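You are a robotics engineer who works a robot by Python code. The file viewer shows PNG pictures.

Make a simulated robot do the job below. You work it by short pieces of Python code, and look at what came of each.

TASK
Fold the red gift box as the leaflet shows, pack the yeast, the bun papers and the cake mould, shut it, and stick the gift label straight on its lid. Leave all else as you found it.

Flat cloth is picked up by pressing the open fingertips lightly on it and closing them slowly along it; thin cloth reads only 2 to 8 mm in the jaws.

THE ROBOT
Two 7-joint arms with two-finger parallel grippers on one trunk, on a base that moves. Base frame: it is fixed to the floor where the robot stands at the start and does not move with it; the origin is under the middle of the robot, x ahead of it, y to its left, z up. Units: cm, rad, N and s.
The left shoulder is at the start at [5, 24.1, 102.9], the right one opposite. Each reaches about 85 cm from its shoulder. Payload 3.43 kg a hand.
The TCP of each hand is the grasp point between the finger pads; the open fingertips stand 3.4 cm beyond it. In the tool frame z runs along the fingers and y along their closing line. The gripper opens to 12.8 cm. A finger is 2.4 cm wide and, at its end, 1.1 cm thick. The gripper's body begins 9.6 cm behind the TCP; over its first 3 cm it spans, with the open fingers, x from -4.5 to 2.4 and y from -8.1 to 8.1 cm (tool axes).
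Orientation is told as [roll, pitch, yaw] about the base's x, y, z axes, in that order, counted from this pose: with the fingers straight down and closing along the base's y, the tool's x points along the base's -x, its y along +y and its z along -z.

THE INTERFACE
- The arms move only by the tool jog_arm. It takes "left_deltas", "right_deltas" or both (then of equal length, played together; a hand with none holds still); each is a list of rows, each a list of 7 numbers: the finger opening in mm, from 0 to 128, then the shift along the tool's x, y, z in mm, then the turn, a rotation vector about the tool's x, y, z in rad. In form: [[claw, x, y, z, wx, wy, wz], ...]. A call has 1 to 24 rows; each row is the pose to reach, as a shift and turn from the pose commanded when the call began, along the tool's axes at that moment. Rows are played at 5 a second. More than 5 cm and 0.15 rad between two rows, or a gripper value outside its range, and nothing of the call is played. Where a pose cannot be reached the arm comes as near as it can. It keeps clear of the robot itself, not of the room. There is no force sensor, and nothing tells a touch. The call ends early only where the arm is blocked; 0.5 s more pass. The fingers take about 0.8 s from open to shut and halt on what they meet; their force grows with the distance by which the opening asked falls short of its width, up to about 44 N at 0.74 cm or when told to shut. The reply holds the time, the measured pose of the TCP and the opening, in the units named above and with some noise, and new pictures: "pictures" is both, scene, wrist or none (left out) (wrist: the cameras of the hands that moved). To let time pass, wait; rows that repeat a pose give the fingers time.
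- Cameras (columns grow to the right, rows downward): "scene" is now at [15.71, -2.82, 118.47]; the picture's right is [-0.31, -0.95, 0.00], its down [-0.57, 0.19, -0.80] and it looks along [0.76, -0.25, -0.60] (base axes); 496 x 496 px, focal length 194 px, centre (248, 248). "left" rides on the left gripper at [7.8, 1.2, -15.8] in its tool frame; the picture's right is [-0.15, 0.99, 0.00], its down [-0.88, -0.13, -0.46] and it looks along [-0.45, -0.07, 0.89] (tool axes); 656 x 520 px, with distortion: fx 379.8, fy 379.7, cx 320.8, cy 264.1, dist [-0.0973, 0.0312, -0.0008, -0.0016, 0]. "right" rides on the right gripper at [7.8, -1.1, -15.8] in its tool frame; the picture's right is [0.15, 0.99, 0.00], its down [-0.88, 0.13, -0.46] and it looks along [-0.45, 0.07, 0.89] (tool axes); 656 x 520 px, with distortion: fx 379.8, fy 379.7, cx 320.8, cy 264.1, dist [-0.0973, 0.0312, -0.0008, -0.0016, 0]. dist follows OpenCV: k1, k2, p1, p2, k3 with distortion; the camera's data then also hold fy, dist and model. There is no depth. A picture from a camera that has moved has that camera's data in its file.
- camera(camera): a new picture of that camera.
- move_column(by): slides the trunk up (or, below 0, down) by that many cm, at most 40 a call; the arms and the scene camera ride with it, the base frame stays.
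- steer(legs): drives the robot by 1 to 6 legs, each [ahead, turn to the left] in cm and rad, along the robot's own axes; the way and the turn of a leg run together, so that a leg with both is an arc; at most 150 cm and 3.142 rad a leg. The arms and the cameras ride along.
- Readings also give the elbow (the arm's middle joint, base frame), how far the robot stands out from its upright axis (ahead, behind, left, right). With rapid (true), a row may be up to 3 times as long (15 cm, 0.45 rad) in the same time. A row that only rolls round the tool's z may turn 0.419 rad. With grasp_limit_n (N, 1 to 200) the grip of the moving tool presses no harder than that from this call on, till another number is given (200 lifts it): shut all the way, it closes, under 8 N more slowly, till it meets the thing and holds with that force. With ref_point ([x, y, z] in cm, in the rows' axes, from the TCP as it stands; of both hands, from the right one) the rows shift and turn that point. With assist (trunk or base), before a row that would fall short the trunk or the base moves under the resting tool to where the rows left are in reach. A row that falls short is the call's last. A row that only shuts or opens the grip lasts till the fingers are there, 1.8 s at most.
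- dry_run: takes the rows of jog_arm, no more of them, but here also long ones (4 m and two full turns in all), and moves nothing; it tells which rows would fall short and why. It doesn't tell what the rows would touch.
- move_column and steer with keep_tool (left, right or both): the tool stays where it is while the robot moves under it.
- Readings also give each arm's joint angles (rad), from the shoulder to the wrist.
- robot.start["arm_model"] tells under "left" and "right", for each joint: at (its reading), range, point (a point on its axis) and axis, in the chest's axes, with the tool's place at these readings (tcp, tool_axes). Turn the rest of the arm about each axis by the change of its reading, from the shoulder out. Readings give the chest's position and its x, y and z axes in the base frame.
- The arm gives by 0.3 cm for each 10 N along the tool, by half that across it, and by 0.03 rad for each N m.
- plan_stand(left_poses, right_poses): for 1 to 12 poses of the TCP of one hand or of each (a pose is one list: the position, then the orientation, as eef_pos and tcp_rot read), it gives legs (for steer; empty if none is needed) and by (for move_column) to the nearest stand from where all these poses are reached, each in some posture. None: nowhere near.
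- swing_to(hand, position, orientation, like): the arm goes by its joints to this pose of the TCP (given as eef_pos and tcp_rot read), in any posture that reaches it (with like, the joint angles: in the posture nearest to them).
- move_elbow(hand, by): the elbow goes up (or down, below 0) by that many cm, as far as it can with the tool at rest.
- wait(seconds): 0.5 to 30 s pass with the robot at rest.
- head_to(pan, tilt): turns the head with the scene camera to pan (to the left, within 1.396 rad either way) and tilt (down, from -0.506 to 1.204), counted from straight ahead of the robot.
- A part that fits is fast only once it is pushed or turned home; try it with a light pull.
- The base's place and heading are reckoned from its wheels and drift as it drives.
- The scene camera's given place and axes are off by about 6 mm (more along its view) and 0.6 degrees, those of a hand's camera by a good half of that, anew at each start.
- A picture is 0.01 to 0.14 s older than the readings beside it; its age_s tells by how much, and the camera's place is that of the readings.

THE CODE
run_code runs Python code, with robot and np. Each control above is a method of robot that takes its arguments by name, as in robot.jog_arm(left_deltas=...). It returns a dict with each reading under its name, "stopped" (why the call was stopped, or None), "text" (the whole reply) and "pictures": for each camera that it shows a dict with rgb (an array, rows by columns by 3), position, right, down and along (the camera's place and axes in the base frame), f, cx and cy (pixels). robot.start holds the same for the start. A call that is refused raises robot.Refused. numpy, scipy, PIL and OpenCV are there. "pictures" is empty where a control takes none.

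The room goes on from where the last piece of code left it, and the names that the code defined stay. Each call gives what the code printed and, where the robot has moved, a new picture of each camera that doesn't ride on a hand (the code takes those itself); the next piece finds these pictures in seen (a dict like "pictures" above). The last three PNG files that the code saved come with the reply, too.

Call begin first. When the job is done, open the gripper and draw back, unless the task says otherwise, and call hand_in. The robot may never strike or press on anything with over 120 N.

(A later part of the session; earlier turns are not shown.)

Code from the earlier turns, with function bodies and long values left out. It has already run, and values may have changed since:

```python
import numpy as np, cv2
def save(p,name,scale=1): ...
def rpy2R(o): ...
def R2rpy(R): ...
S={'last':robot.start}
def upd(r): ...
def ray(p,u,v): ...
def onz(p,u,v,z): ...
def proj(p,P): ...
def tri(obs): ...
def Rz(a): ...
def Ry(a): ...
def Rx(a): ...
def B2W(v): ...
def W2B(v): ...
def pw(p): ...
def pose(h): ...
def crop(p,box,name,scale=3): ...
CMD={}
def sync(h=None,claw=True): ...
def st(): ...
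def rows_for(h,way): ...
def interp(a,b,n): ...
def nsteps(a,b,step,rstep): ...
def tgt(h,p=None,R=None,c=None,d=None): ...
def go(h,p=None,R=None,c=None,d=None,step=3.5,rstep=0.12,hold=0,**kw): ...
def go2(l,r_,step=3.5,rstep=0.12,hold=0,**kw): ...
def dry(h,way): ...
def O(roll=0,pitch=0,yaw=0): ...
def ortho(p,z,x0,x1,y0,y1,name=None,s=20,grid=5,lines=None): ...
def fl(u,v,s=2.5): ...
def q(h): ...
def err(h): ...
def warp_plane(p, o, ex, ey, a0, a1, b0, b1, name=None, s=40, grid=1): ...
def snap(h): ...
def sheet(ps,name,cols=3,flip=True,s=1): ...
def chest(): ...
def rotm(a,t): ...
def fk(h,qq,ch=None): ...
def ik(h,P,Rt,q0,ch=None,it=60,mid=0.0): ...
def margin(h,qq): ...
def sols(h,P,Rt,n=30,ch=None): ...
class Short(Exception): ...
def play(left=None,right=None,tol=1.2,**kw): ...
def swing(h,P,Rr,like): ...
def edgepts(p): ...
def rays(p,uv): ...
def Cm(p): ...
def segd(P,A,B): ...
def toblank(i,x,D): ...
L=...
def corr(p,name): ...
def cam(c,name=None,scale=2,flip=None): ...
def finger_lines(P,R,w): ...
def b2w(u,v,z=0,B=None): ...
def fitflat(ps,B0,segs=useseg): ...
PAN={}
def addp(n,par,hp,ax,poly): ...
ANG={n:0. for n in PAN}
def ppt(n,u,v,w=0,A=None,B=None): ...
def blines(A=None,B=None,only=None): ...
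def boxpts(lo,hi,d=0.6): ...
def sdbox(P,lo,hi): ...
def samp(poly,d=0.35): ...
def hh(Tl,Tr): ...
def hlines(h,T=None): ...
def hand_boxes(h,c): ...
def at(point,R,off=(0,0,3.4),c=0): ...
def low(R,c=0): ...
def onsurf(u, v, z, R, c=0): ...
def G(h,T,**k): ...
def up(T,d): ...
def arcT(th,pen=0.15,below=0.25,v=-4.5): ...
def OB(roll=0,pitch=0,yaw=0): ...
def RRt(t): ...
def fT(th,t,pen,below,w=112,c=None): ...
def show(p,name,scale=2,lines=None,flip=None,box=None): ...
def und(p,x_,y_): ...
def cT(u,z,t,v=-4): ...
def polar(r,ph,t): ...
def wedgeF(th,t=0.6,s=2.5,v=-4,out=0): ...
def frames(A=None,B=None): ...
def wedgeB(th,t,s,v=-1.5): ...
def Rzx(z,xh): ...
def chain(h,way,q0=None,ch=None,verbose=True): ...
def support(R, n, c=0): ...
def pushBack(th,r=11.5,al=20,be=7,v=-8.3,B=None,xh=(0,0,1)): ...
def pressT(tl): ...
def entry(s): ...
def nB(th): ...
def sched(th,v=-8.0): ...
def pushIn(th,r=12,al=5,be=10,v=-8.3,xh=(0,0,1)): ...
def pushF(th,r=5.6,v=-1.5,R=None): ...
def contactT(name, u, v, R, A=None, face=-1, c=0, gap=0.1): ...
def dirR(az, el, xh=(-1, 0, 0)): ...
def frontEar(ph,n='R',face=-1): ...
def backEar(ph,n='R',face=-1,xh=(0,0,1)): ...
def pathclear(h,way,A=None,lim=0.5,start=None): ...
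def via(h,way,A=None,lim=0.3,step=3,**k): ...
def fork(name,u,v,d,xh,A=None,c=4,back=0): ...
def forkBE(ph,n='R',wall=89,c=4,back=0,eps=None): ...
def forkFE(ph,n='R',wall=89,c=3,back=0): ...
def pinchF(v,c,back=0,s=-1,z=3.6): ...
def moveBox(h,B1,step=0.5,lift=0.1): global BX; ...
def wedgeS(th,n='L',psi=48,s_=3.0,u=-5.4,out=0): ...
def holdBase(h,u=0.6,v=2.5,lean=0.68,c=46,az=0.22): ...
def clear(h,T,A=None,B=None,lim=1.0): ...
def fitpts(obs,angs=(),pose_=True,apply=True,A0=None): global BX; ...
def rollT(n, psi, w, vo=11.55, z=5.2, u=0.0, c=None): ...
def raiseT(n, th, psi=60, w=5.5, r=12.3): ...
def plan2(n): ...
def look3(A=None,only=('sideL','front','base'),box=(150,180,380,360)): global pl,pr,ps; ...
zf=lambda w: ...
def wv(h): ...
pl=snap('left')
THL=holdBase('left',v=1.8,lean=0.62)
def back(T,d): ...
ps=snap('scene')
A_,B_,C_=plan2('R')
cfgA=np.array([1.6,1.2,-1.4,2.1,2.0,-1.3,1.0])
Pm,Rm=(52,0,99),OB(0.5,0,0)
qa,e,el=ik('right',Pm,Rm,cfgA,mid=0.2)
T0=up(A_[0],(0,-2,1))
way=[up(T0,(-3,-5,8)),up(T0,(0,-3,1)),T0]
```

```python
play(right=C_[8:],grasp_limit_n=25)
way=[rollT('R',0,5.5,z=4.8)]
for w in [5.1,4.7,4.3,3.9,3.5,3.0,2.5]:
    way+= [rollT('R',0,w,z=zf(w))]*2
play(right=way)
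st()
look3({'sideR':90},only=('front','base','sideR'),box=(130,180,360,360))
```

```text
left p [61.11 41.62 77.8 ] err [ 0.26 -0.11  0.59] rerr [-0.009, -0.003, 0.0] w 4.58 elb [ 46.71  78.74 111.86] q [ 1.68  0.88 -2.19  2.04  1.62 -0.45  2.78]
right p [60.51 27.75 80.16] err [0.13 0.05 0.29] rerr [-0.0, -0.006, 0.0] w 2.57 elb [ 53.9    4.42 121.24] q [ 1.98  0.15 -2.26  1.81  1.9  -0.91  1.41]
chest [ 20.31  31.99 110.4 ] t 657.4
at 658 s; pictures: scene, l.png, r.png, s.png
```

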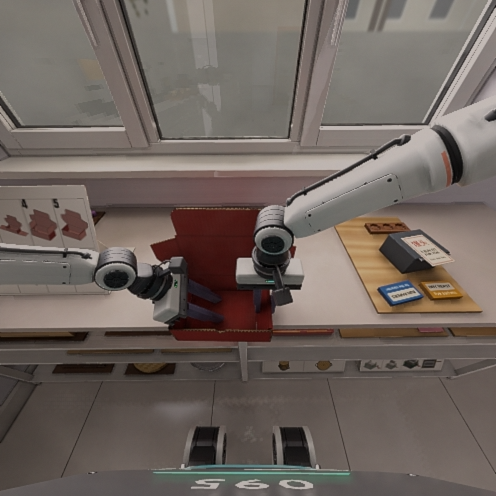

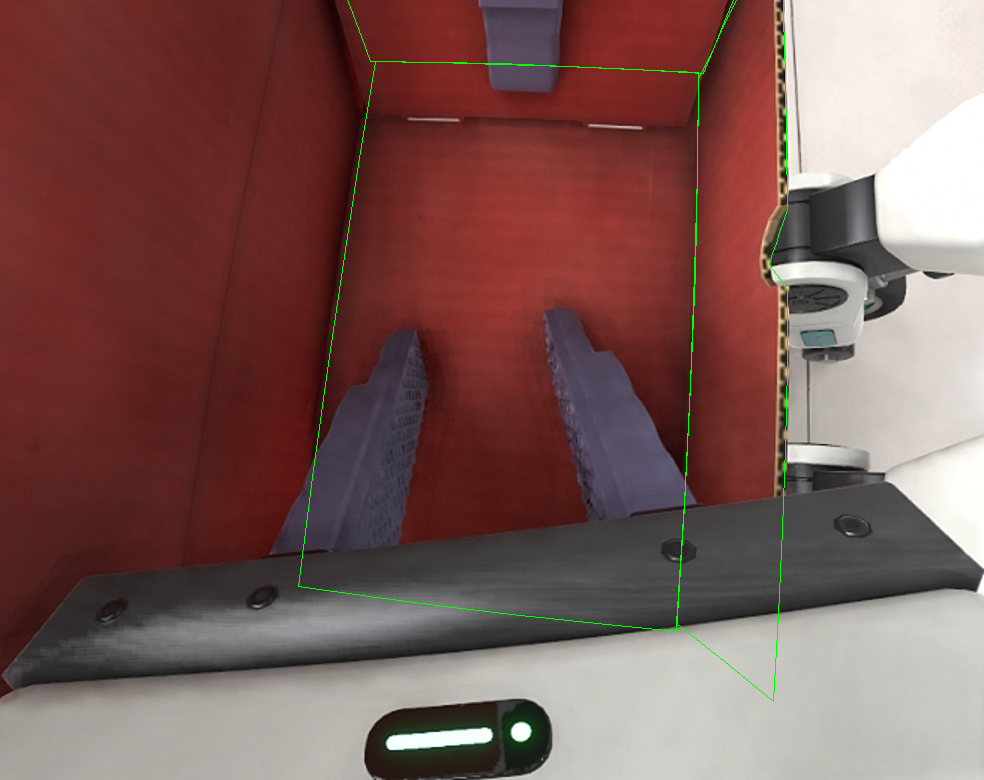

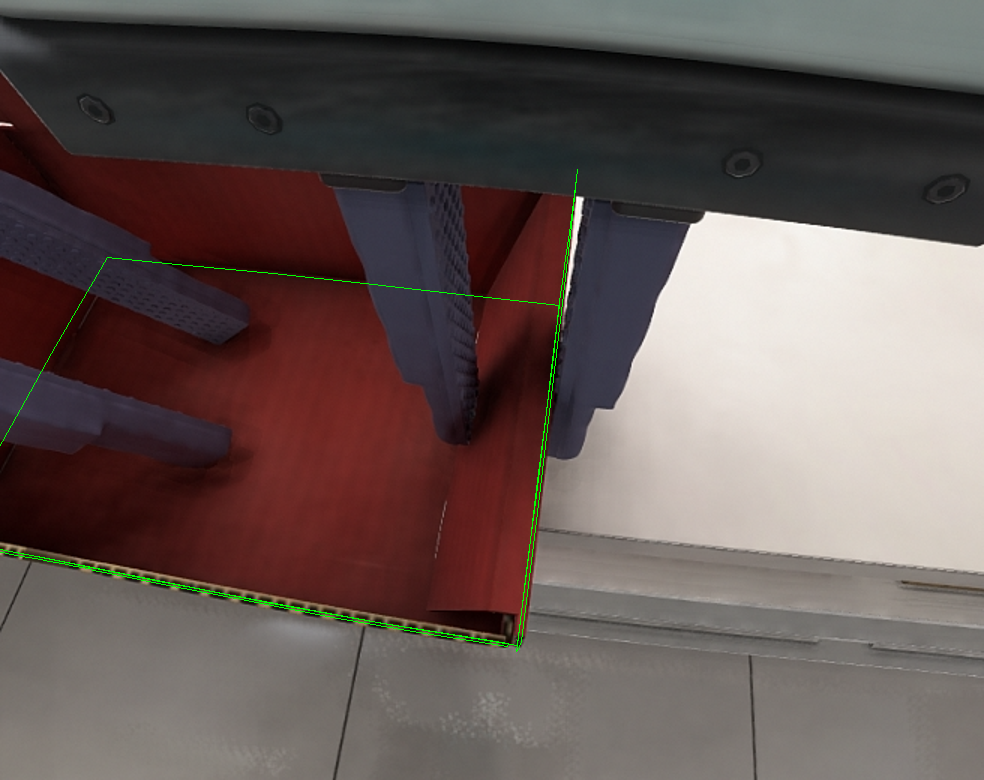

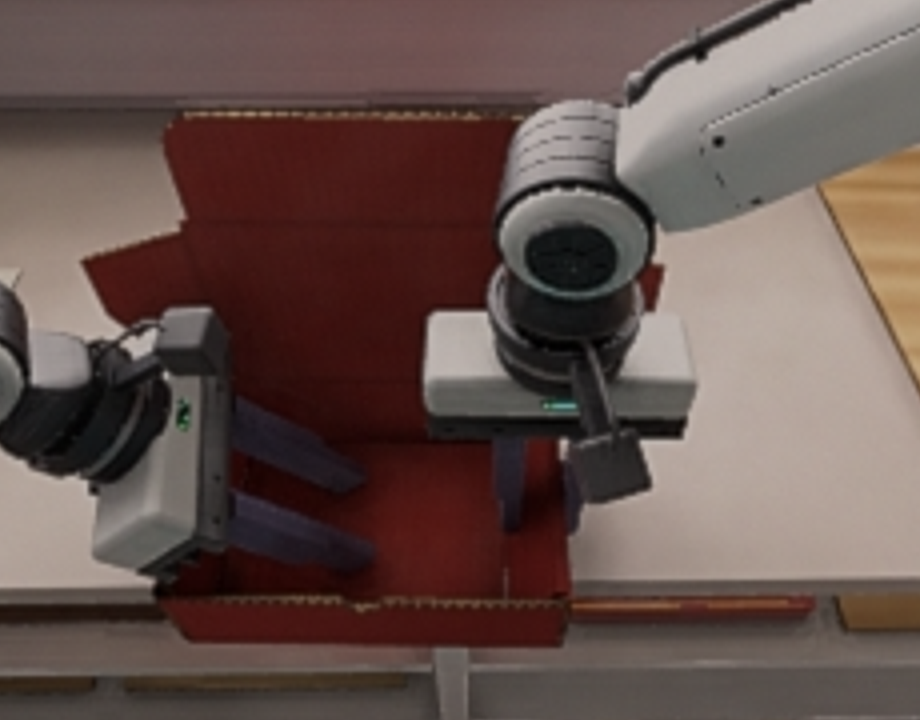

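```python
def wid(h): return float(S['last'][h+'_gripper']) if h+'_gripper' in S['last'] else None
print([k for k in S['last'].keys()])
play(right=[rollT('R',0,2.2,z=2.5,c=17)]*3)
for psi,w,c in [(2,2.0,6),(4,1.7,6),(2,1.7,6),(0,1.7,6),(-2,1.6,6),(2,1.4,6),(4,1.25,6),(2,1.2,0),(0,1.15,0),(-2,1.1,0),(0,1.0,0),(2,0.9,0),(0,0.9,0)]:
    play(right=[rollT('R',psi,w,z=2.5,c=c,vo=11.55 if c else 11.5)]*3)
    print(psi,{k:np.round(v,2) for k,v in S['last'].items() if 'right' in k and 'grip' in k},np.round(err('right'),2))
st()
look3(only=None,box=(130,180,360,360))
```

```text
['stopped', 'text', 'clock', 'left_eef_pos', 'left_tcp_rot', 'left_gripper_width', 'left_joint angles', 'left_elbow', 'right_eef_pos', 'right_tcp_rot', 'right_gripper_width', 'right_joint angles', 'right_elbow', 'trunk travel left (down, up)', 'robot x, y, heading', 'stands out', 'chest position', 'chest axes', 'head pan, tilt', 'pictures']
2 {'right_gripper_width': np.float64(2.09)} [0.04 0.08 0.31]
4 {'right_gripper_width': np.float64(1.73)} [0.   0.   0.28]
2 {'right_gripper_width': np.float64(1.73)} [-0.09 -0.08  0.29]
0 {'right_gripper_width': np.float64(1.73)} [0.03 0.01 0.36]
-2 {'right_gripper_width': np.float64(1.73)} [ 0.02 -0.    0.38]
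2 {'right_gripper_width': np.float64(1.33)} [ 0.08 -0.05  0.36]
4 {'right_gripper_width': np.float64(1.14)} [ 0.01 -0.07  0.17]
2 {'right_gripper_width': np.float64(1.1)} [ 0.17 -0.06  0.34]
0 {'right_gripper_width': np.float64(0.89)} [ 0.17 -0.14  0.34]
-2 {'right_gripper_width': np.float64(0.9)} [ 0.17 -0.22  0.36]
0 {'right_gripper_width': np.float64(0.88)} [ 0.17 -0.06  0.34]
2 {'right_gripper_width': np.float64(0.88)} [0.17 0.06 0.33]
0 {'right_gripper_width': np.float64(0.88)} [ 0.17 -0.02  0.34]
left p [61.11 41.62 77.8 ] err [ 0.26 -0.11  0.59] rerr [-0.008, -0.003, 0.0] w 4.58 elb [ 46.91  78.66 111.64] q [ 1.69  0.88 -2.19  2.04  1.62 -0.46  2.78]
right p [60.54 26.93 80.24] err [ 0.17 -0.02  0.34] rerr [-0.003, -0.007, -0.0] w 0.88 elb [ 54.27   3.06 120.68] q [ 1.96  0.2  -2.23  1.82  1.85 -0.95  1.42]
chest [ 20.49  31.94 110.3 ] t 669.7
at 670 s; pictures: scene, l.png, r.png, s.png
```

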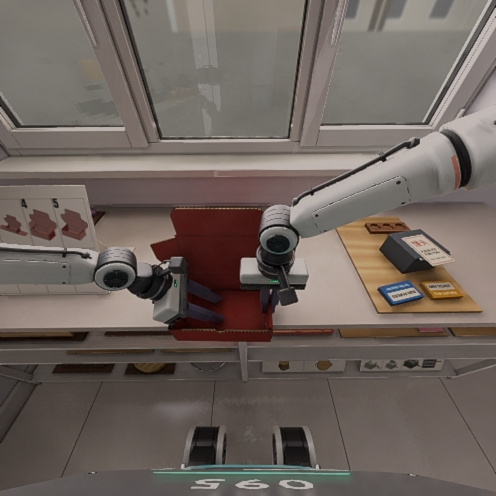

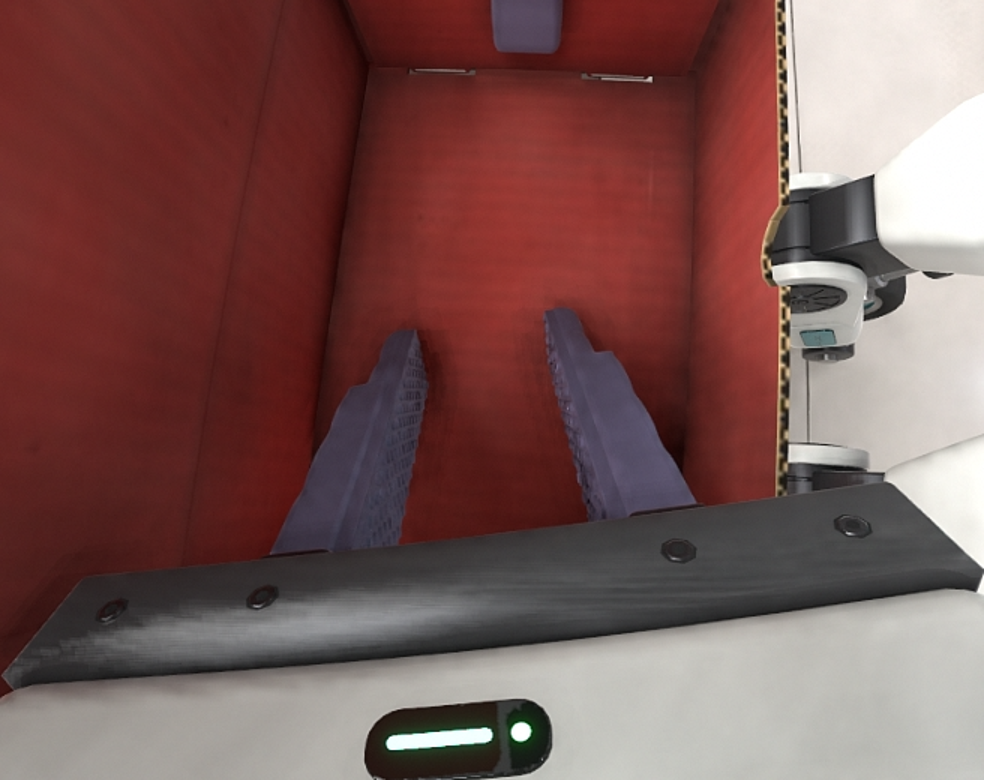

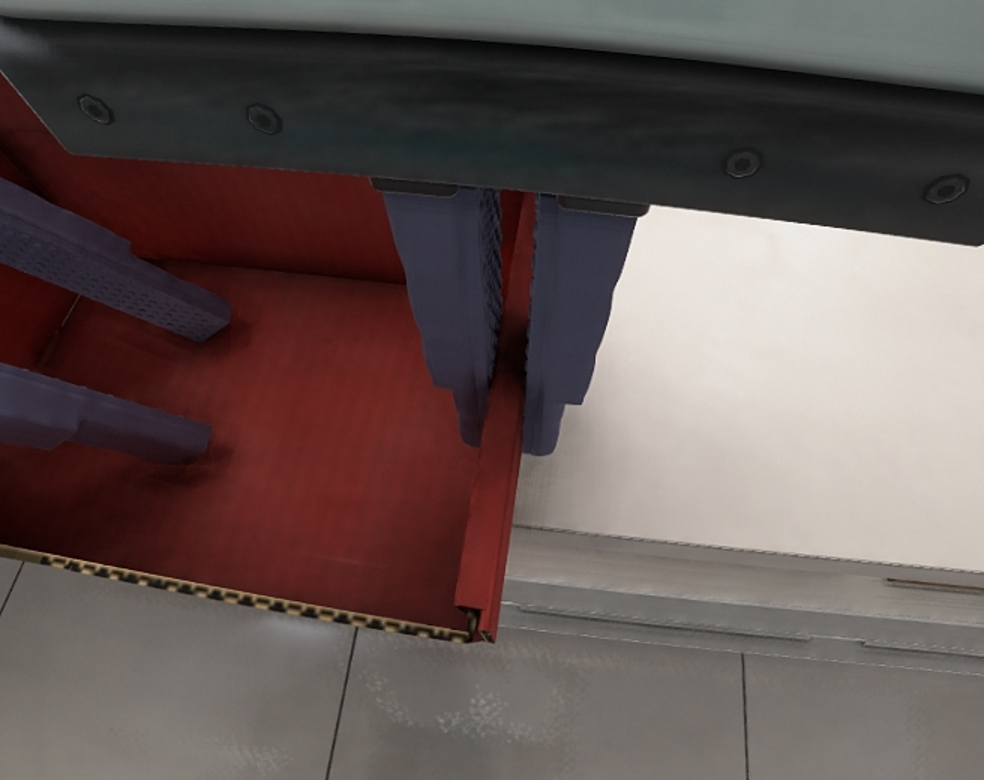

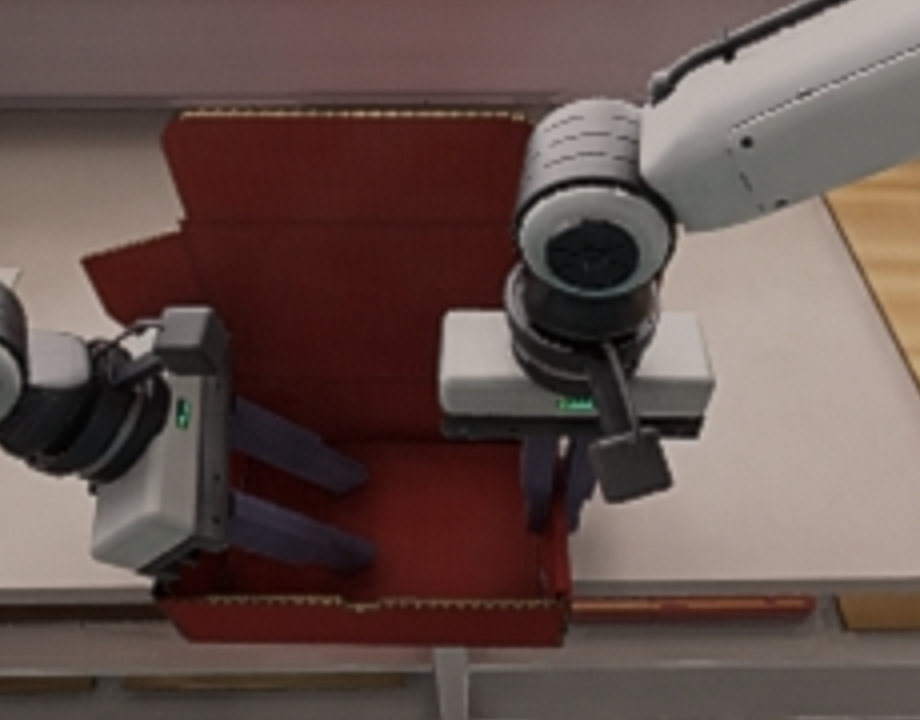

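```python
show(pl,'l0.png',5,box=(230,10,490,90))
play(right=[rollT('R',0,0.9,z=2.5,c=14,vo=11.5)]*3)
play(right=[rollT('R',0,0.9,z=2.5,c=24,vo=11.5)]*3)
ANG.update(sideR=90,stripR=90,innerR=90)
pl=snap('left'); pr=snap('right')
show(pl,'l.png',5,box=(230,10,490,90)); show(pr,'r.png',3,box=(200,60,460,380))
```

```text
at 674 s; pictures: scene, l0.png, l.png, r.png
```

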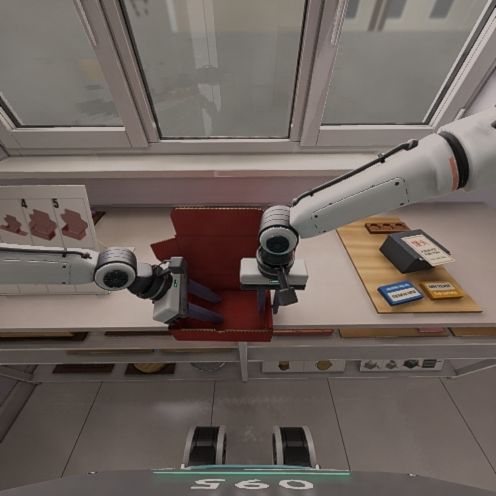

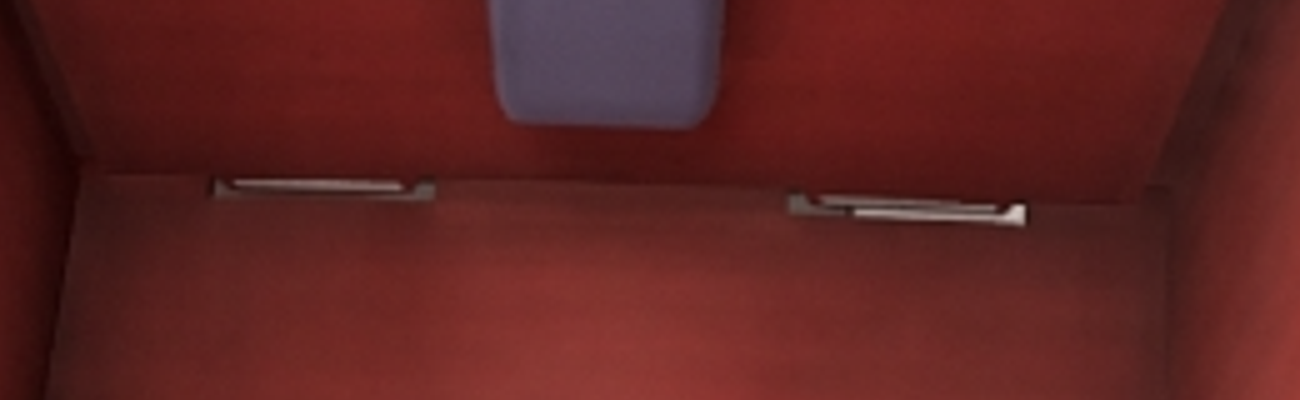

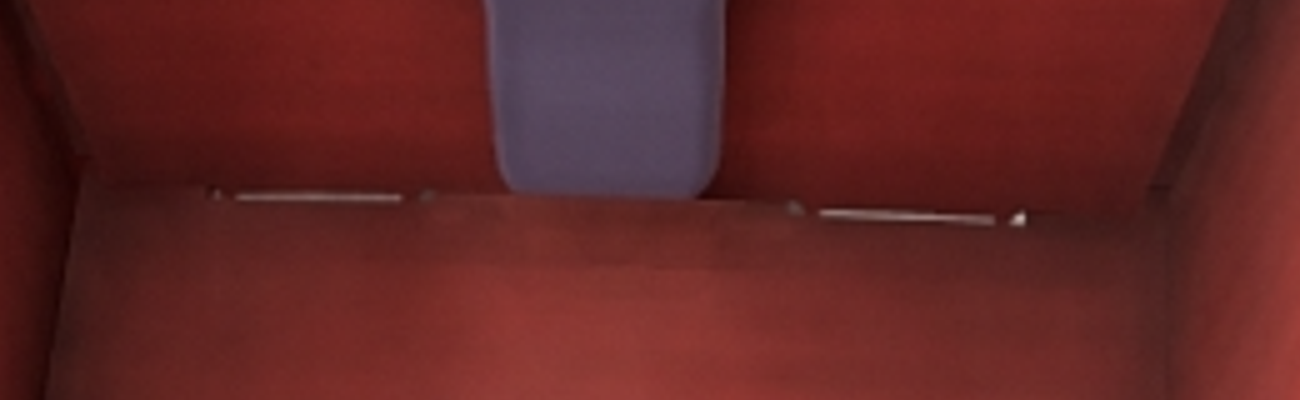

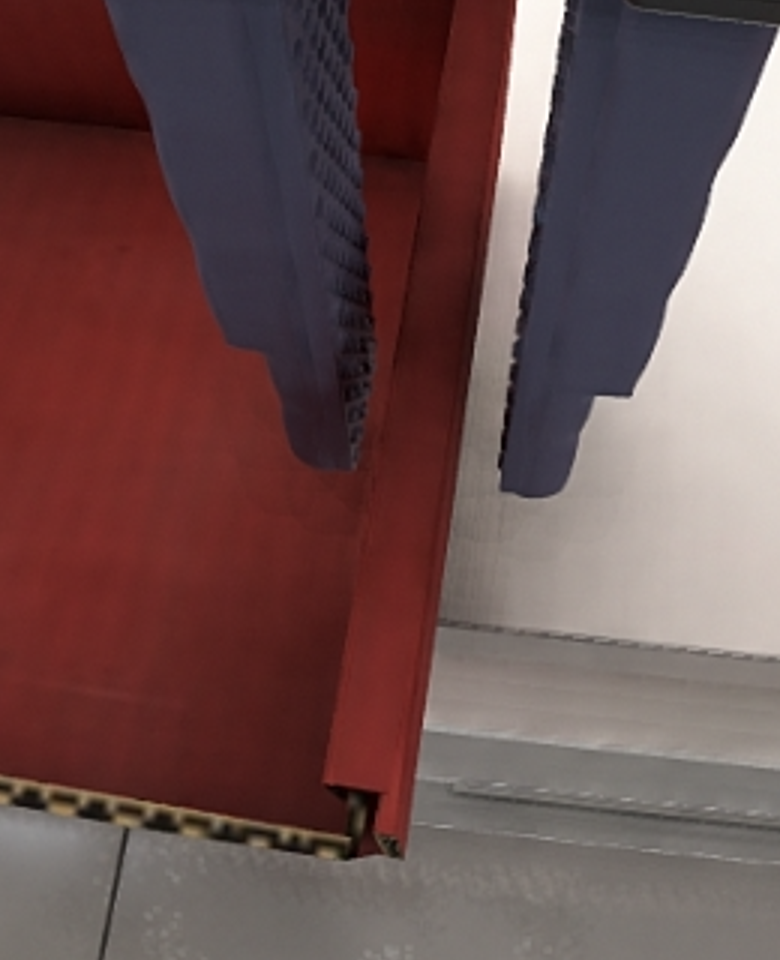

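```python
G('left',up(THL,1.0),step=0.7); G('left',up(THL,(0,3,5))); G('left',up(THL,(-5,9,12)))
play(right=[rollT('R',0,0.9,z=2.5,c=0,vo=11.5)]*4,grasp_limit_n=12)
moveBox('right',np.array([66.0,33.0,0.0]))
play(right=[rollT('R',0,0.9,z=2.5,c=24,vo=11.5)]*3)
st()
look3(only=('front','base','sideR','sideL','lid','wingL','wingR','tuck'),box=(130,160,360,340))
print(PAN['wingL']['poly'],PAN['tuck']['poly'],PAN['lid']['poly'],PAN['front']['poly'])
```

```text
left p [56.05 50.78 89.64] err [ 0.2   0.06 -0.02] rerr [-0.001, 0.002, 0.0] w 4.59 elb [ 33.02  86.15 112.15] q [ 1.96  1.39 -2.04  2.29  1.91 -0.93  2.53]
right p [66.04 22.06 79.89] err [ 0.04  0.11 -0.01] rerr [0.002, 0.005, -0.003] w 2.45 elb [ 53.51  -1.23 118.53] q [ 1.89  0.33 -2.21  1.68  1.86 -1.03  1.16]
chest [ 20.53  32.06 110.2 ] t 683.1
[[14.95 10.3   0.  ]
 [15.5  12.5   0.  ]
 [17.5  14.9   0.  ]
 [20.8  16.9   0.  ]
 [25.8  16.9   0.  ]
 [28.15 10.3   0.  ]] [[28.9  -9.85  0.  ]
 [34.   -9.85  0.  ]
 [35.3  -9.3   0.  ]
 [35.85 -8.    0.  ]
 [35.85  8.    0.  ]
 [35.3   9.3   0.  ]
 [34.    9.85  0.  ]
 [28.9   9.85  0.  ]] [[ 14.75 -10.3    0.  ]
 [ 28.9  -10.3    0.  ]
 [ 28.9   10.3    0.  ]
 [ 14.75  10.3    0.  ]] [[ -7.1  -11.05   0.  ]
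 [-14.7  -11.05   0.  ]
 [-14.7   -1.1    0.  ]
 [-13.65   0.     0.  ]
 [-14.7    1.1    0.  ]
 [-14.7   11.05   0.  ]
 [ -7.1   11.05   0.  ]]
at 684 s; pictures: scene, l.png, r.png, s.png
```

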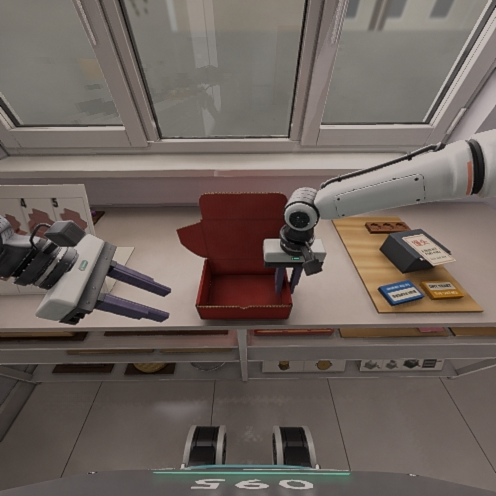

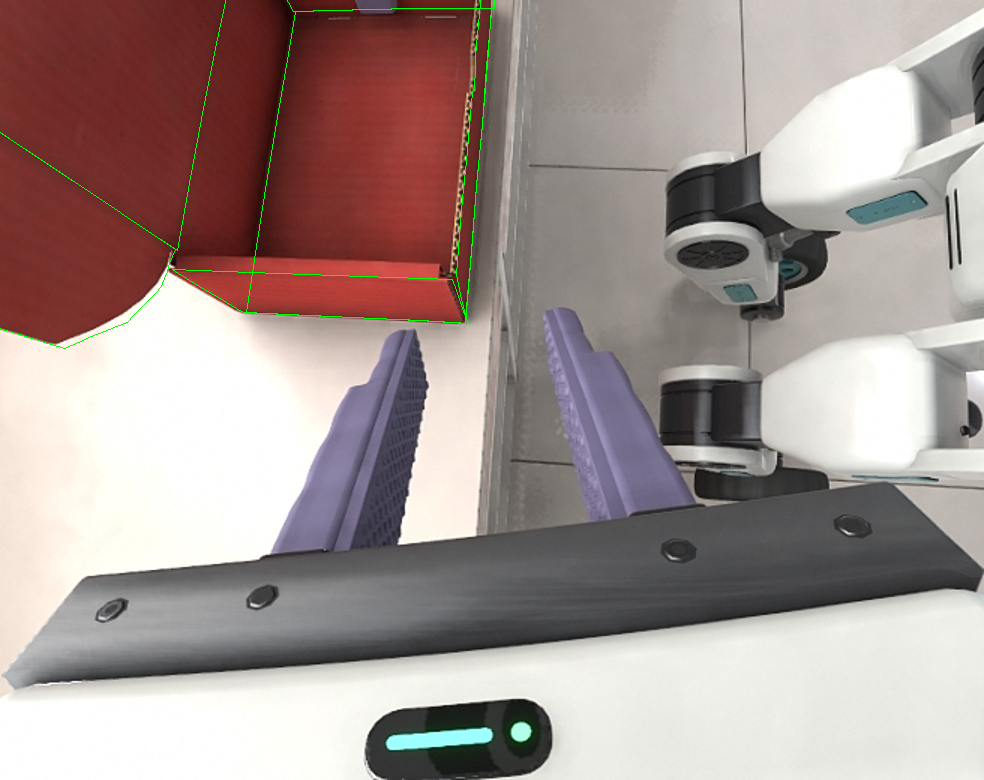

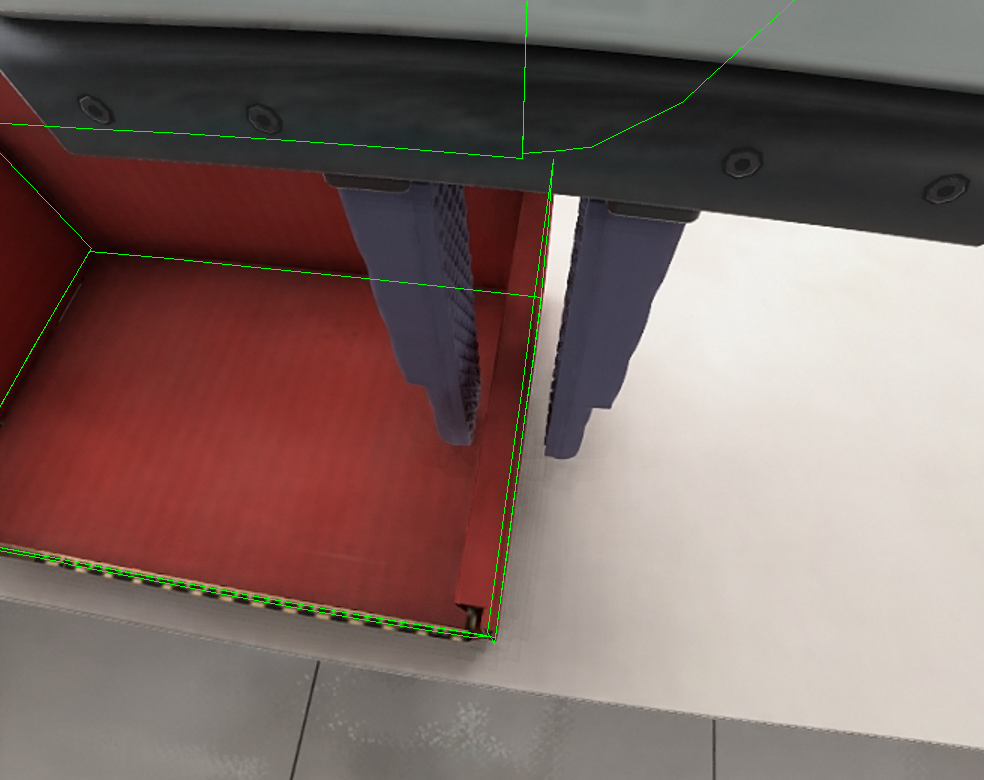

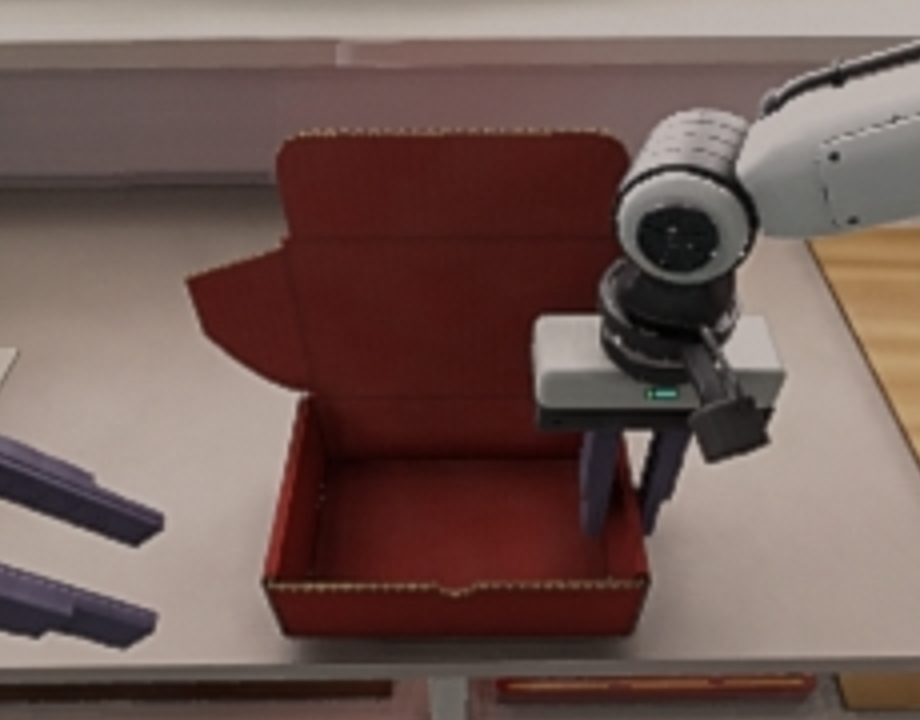

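```python
def forkW(n,th,c=4,back=0,lean=15,u=22.6,d=4.0):
    s=1 if n=='L' else -1; a=np.radians(lean)
    return fork('wing'+n,u,s*(10.3+d),(-np.cos(a),-s*np.sin(a)),(-np.sin(a),s*np.cos(a)),{'wing'+n:th},c,back)
HOLDR=rollT('R',0,0.9,z=2.5,c=0,vo=11.5)
for lean in (0,15):
  qq=np.array([1.8,0.5,-2.0,1.9,1.7,-1.3,0.0])
  for th in (0,45,90,120,138):
    T=forkW('L',th,lean=lean); qq,e,el=ik('left',T[0],T[1],qq,mid=0.1)
    print(lean,th,np.round(T[0],1),np.round(qq,2),round(e,2),np.round(el),{k:v for k,v in clear('left',T,{'wingL':th},lim=1.5).items() if k!='wingL'},hh(T,HOLDR))
```

```text
0 0 [73.2 47.3 93. ] [ 1.81  0.52 -1.73  1.44  1.78 -1.56 -0.67] 0.0 [ 53.  70. 116.] {'tuck': ('body', 0.48)} (16.49, 'body', 'body')
0 45 [70.3 46.1 93. ] [ 1.81  0.55 -1.71  1.57  1.77 -1.56  0.22] 0.0 [ 53.  70. 116.] {'tuck': ('body', 0.26)} (12.06, 'body', 'wrist')
0 90 [69.2 43.3 93. ] [ 1.81  0.5  -1.7   1.59  1.78 -1.55  1.08] 0.0 [ 53.  69. 117.] {'tuck': ('body', -0.35)} (10.45, 'body', 'wrist')
0 120 [69.7 41.3 93. ] [ 1.8   0.43 -1.7   1.53  1.78 -1.55  1.62] 0.0 [ 54.  67. 117.] {'lid': ('F-', 1.42), 'tuck': ('body', -0.35)} (8.12, 'body', 'wrist')
0 138 [70.5 40.3 93. ] [ 1.8   0.39 -1.7   1.48  1.78 -1.55  1.92] 0.0 [ 55.  66. 117.] {'lid': ('F-', 0.44), 'tuck': ('body', -0.35)} (5.57, 'cam', 'wrist')
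15 0 [73.2 48.2 92.9] [ 1.71  0.7  -1.61  1.48  1.85 -1.44 -0.78] 0.0 [ 51.  74. 114.] {} (17.54, 'f-', 'body')
15 45 [69.7 46.8 92.9] [ 1.73  0.78 -1.6   1.84  1.63 -1.37  0.29] 0.0 [ 49.  76. 114.] {} (14.55, 'body', 'wrist')
15 90 [68.3 43.3 92.9] [ 1.8   0.59 -1.67  1.89  1.5  -1.47  1.31] 0.0 [ 52.  72. 116.] {} (10.45, 'body', 'wrist')
15 120 [68.9 40.9 92.9] [ 1.85  0.4  -1.74  1.74  1.56 -1.54  1.85] 0.0 [ 54.  66. 118.] {'tuck': ('body', 0.14)} (5.86, 'body', 'wrist')
15 138 [69.9 39.7 92.9] [ 1.87  0.29 -1.79  1.6   1.63 -1.58  2.11] 0.0 [ 55.  63. 119.] {'lid': ('f-', 0.85), 'tuck': ('body', -0.63)} (1.96, 'cam', 'wrist')
at 684 s; pictures: none, as the robot has not moved
```

```python
def forkW(n,th,c=4,back=0,lean=3,u=23.9,d=4.2):
    s=1 if n=='L' else -1; a=np.radians(lean)
    return fork('wing'+n,u,s*(10.3+d),(-np.cos(a),-s*np.sin(a)),(-np.sin(a),s*np.cos(a)),{'wing'+n:th},c,back)
for th in (0,45,90,120,138):
    T=forkW('L',th); print(th,{k:v for k,v in clear('left',T,{'wingL':th},lim=1.5).items() if k!='wingL'},hh(T,HOLDR))
play(right=[HOLDR]*4,grasp_limit_n=12)
T0=forkW('L',ANG['wingL'],c=20,back=4.5)
Wm=(np.array([58,53,97.]),OB(0,0,0.3),20)
way=[up(CMD['left'],(0,0,4)),Wm,up(T0,(-8,3,2)),T0]
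print(pathclear('left',way,None))
via('left',way)
st()
pl=snap('left'); ps=snap('scene')
L=blines(only=('lid','wingL','tuck','back','sideL'))
show(pl,'l.png',1.5,lines=L); show(ps,'s.png',4,box=(130,140,360,340),lines=L)
```

```text
0 {} (17.54, 'body', 'wrist')
45 {} (12.69, 'body', 'wrist')
90 {'tuck': ('body', 1.23)} (10.45, 'body', 'wrist')
120 {'tuck': ('body', 0.98)} (7.55, 'body', 'wrist')
138 {'lid': ('F-', 0.74), 'tuck': ('F-', 0.74)} (4.75, 'cam', 'wrist')
((1.6, 'wingL', 'f-', 3), (17.7, 'body', 'wrist', 3))
DRY left hand would fall short: row 21, 22, 23, 24 (row 21: joint 3, 7 at its end (1 is at the shoulder); short by 0.3 cm and 2.478 rad; another posture of the arm reaches the last pose; with assist the robot looks for a place from which the rows are in reach)
Traceback (most recent call last):
  File "code136", line 11, in <module>
    via('left',way)
    ~~~^^^^^^^^^^^^
  File "code82", line 20, in via
    if 'every row' not in t: print('DRY',t); raise Short()
                                             ^^^^^^^^^^^^^
Short
at 686 s; pictures: scene
```

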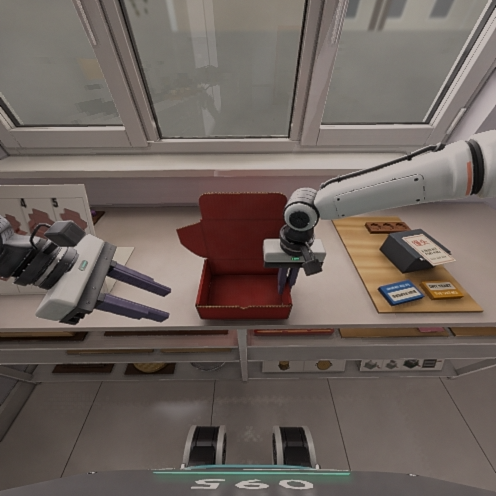

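```python
via('left',way[:2]); via('left',way[2:])
st()
pl=snap('left'); ps=snap('scene')
L=blines(only=('lid','wingL','tuck','back','sideL'))
show(pl,'l.png',1.5,lines=L); show(ps,'s.png',4,box=(130,140,360,340),lines=L)
```

```text
left p [72.94 47.99 98.66] err [-0.13  0.08 -0.13] rerr [0.005, 0.007, 0.004] w 2.02 elb [ 52.06  70.42 118.82] q [ 1.9   0.55 -1.7   1.4   1.87 -1.62 -0.7 ]
right p [66.06 22.08 79.86] err [ 0.06  0.13 -0.04] rerr [0.002, 0.002, -0.002] w 0.86 elb [ 53.89  -0.9  118.41] q [ 1.89  0.33 -2.22  1.68  1.86 -1.02  1.16]
chest [ 20.47  32.13 110.27] t 695.6
at 697 s; pictures: scene, l.png, s.png
```

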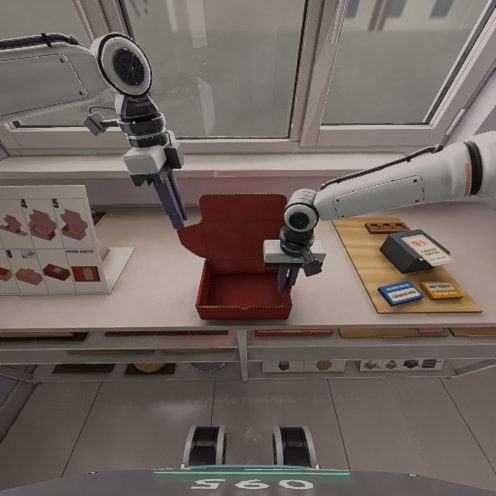

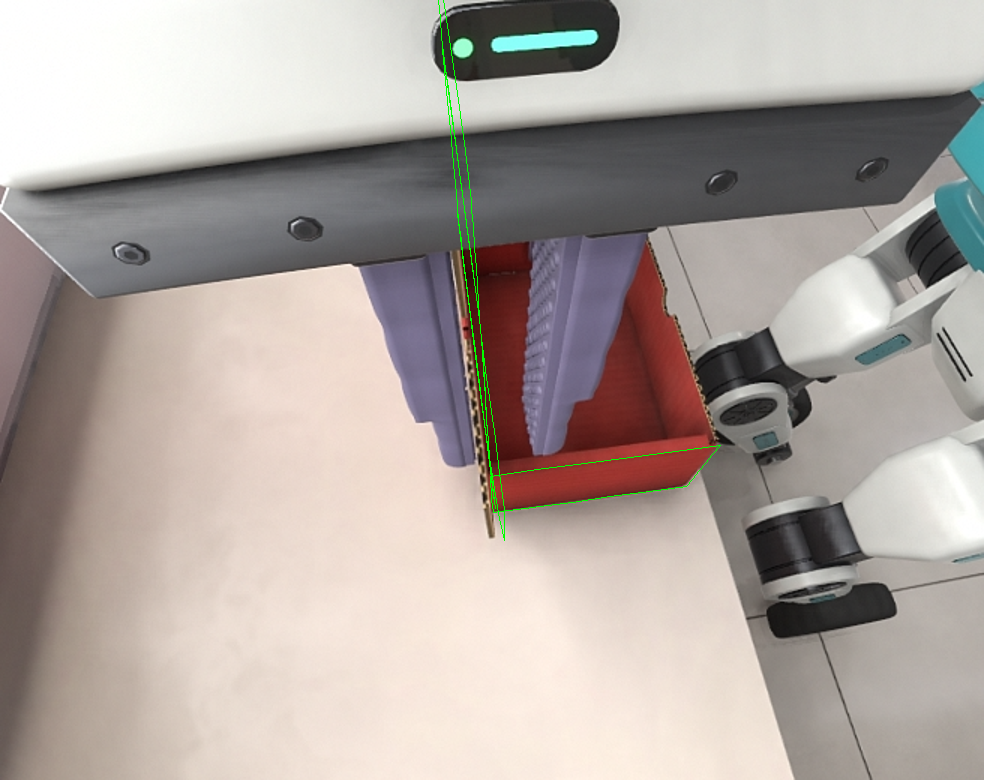

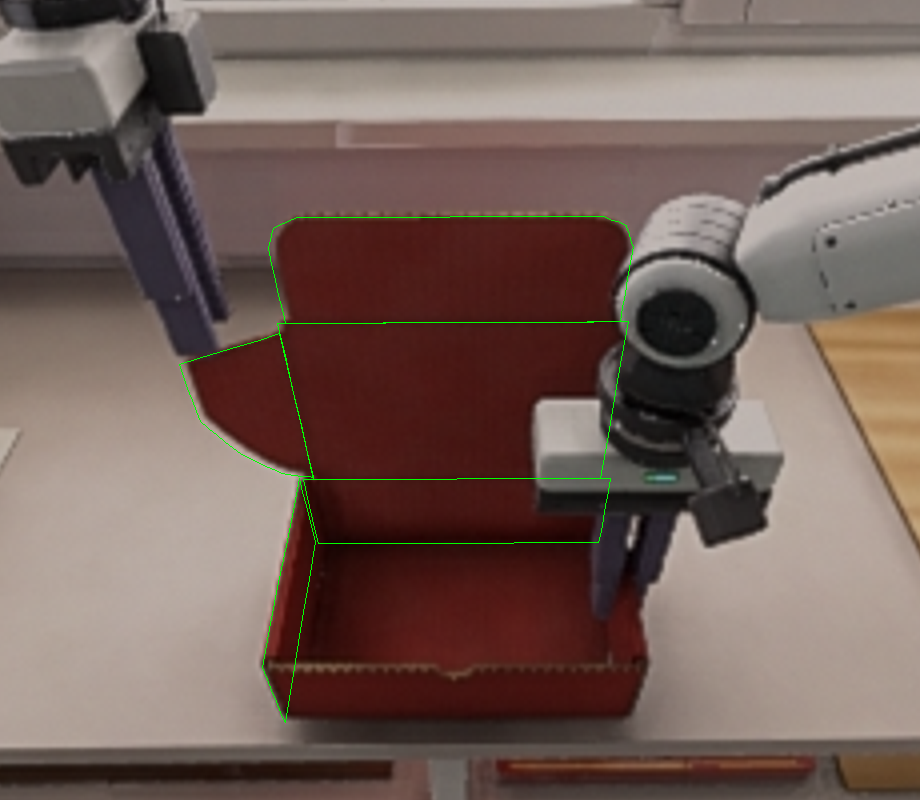

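```python
ANG.update(lid=0.0,wingL=0.0)
G('left',forkW('L',0,c=20,back=4.5)); G('left',forkW('L',0,c=20),step=1.5)
play(left=[forkW('L',0,c=4)]*4,grasp_limit_n=15)
st()
play(left=[forkW('L',t) for t in np.arange(5,91,5)])
pl=snap('left'); ps=snap('scene')
L=blines({'wingL':90},only=('lid','wingL','tuck','back','sideL'))
show(pl,'l.png',1.5,lines=L); show(ps,'s.png',4,box=(130,140,360,340),lines=L); st()
```

```text
left p [73.33 47.72 94.08] err [-0.07  0.05 -0.21] rerr [-0.004, -0.002, 0.0] w 0.35 elb [ 52.53  70.31 117.12] q [ 1.83  0.55 -1.74  1.41  1.84 -1.54 -0.72]
right p [66.04 22.07 79.86] err [ 0.04  0.12 -0.04] rerr [0.002, 0.002, -0.005] w 0.86 elb [ 54.29  -0.86 118.57] q [ 1.89  0.33 -2.21  1.68  1.86 -1.03  1.16]
chest [ 20.43  32.07 110.3 ] t 700.8
left p [68.97 43.34 94.18] err [-0.05  0.04 -0.18] rerr [0.004, -0.002, -0.002] w 0.35 elb [ 52.17  68.5  120.37] q [ 1.96  0.49 -1.86  1.63  1.87 -1.45  1.08]
right p [66.04 22.07 79.86] err [ 0.04  0.12 -0.04] rerr [0.004, 0.001, 0.001] w 0.87 elb [ 53.82  -1.25 118.41] q [ 1.89  0.33 -2.21  1.68  1.86 -1.03  1.15]
chest [ 20.43  32.07 110.3 ] t 706.0
at 706 s; pictures: scene, l.png, s.png
```

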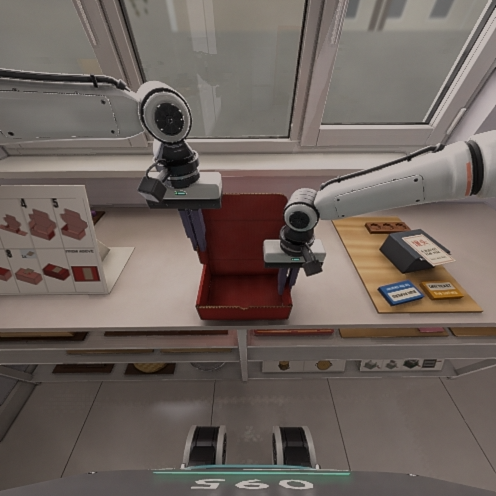

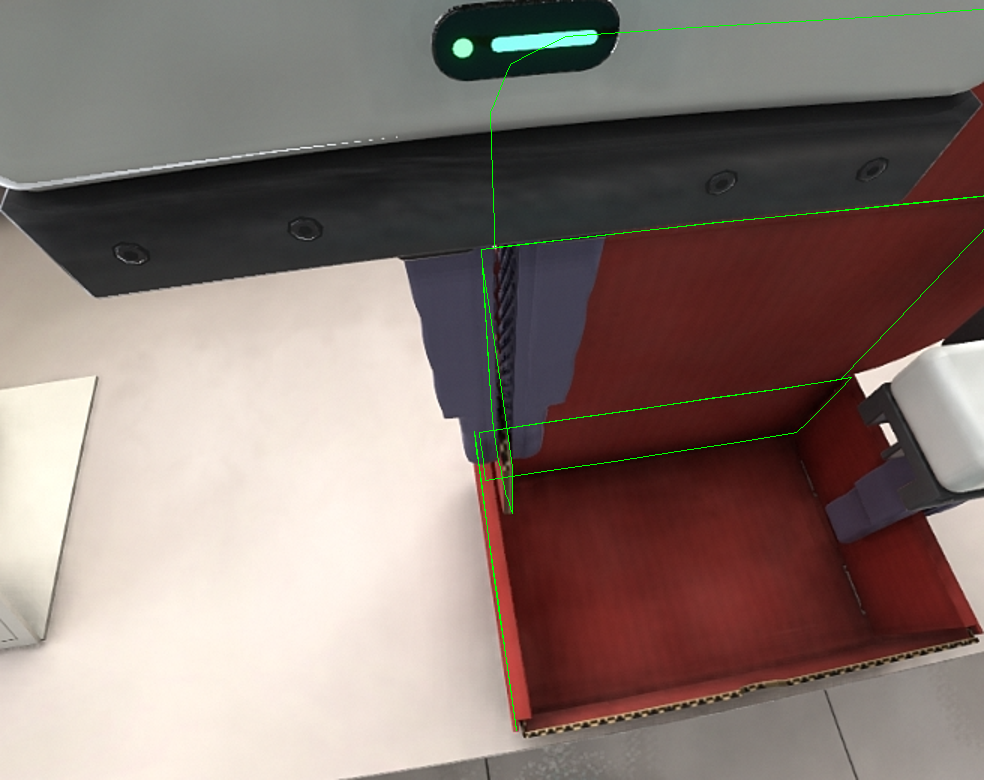

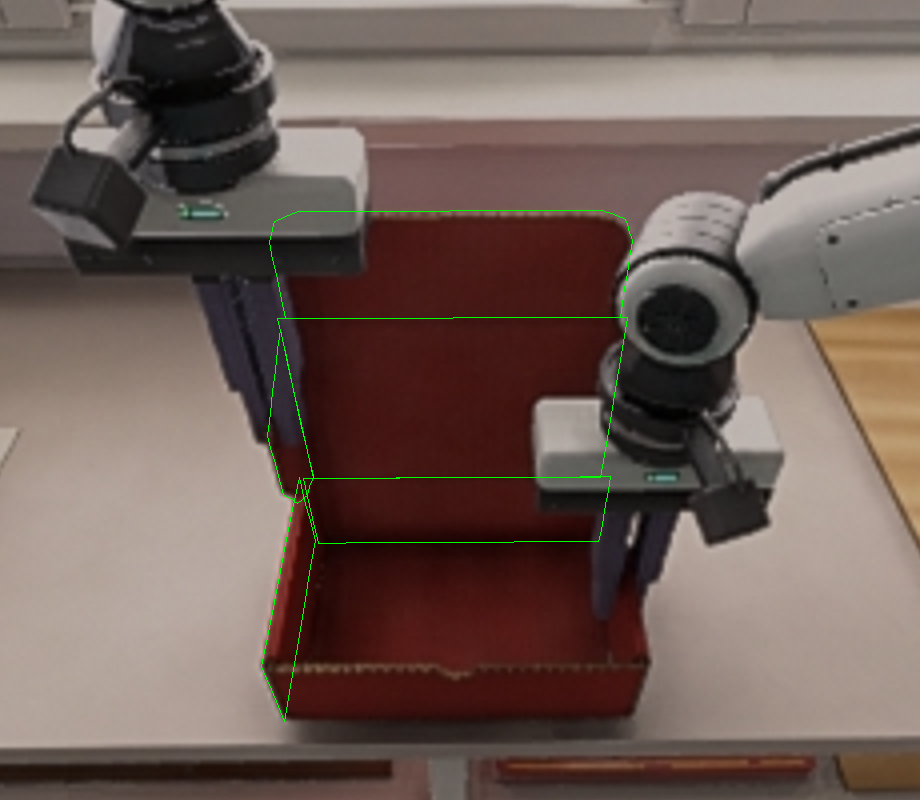

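```python
play(left=[forkW('L',t) for t in list(np.arange(95,131,5))+[134,134]])
play(left=[forkW('L',t) for t in np.arange(129,88,-5)])
play(left=[forkW('L',89,c=22)]*4)
G('left',forkW('L',89,c=22,back=4.5),step=1.5)
pl=snap('left'); ps=snap('scene')
L=blines({'wingL':90},only=('lid','wingL','tuck','back','sideL','innerL'))
show(pl,'l.png',3,lines=L,box=(200,80,460,380)); show(pl,'l2.png',3,box=(200,80,460,380)); show(ps,'s.png',4,box=(130,140,360,340),lines=L); st()
```

```text
left p [68.7  43.33 98.61] err [-0.15 -0.05 -0.24] rerr [0.002, 0.001, -0.002] w 2.23 elb [ 51.51  68.45 122.2 ] q [ 2.02  0.48 -1.81  1.58  1.93 -1.53  1.03]
right p [66.05 22.08 79.86] err [ 0.05  0.13 -0.04] rerr [0.003, 0.002, -0.002] w 0.87 elb [ 53.95  -0.92 118.75] q [ 1.89  0.33 -2.22  1.68  1.86 -1.02  1.16]
chest [ 20.52  31.94 110.4 ] t 713.9
at 714 s; pictures: scene, l.png, l2.png, s.png
```

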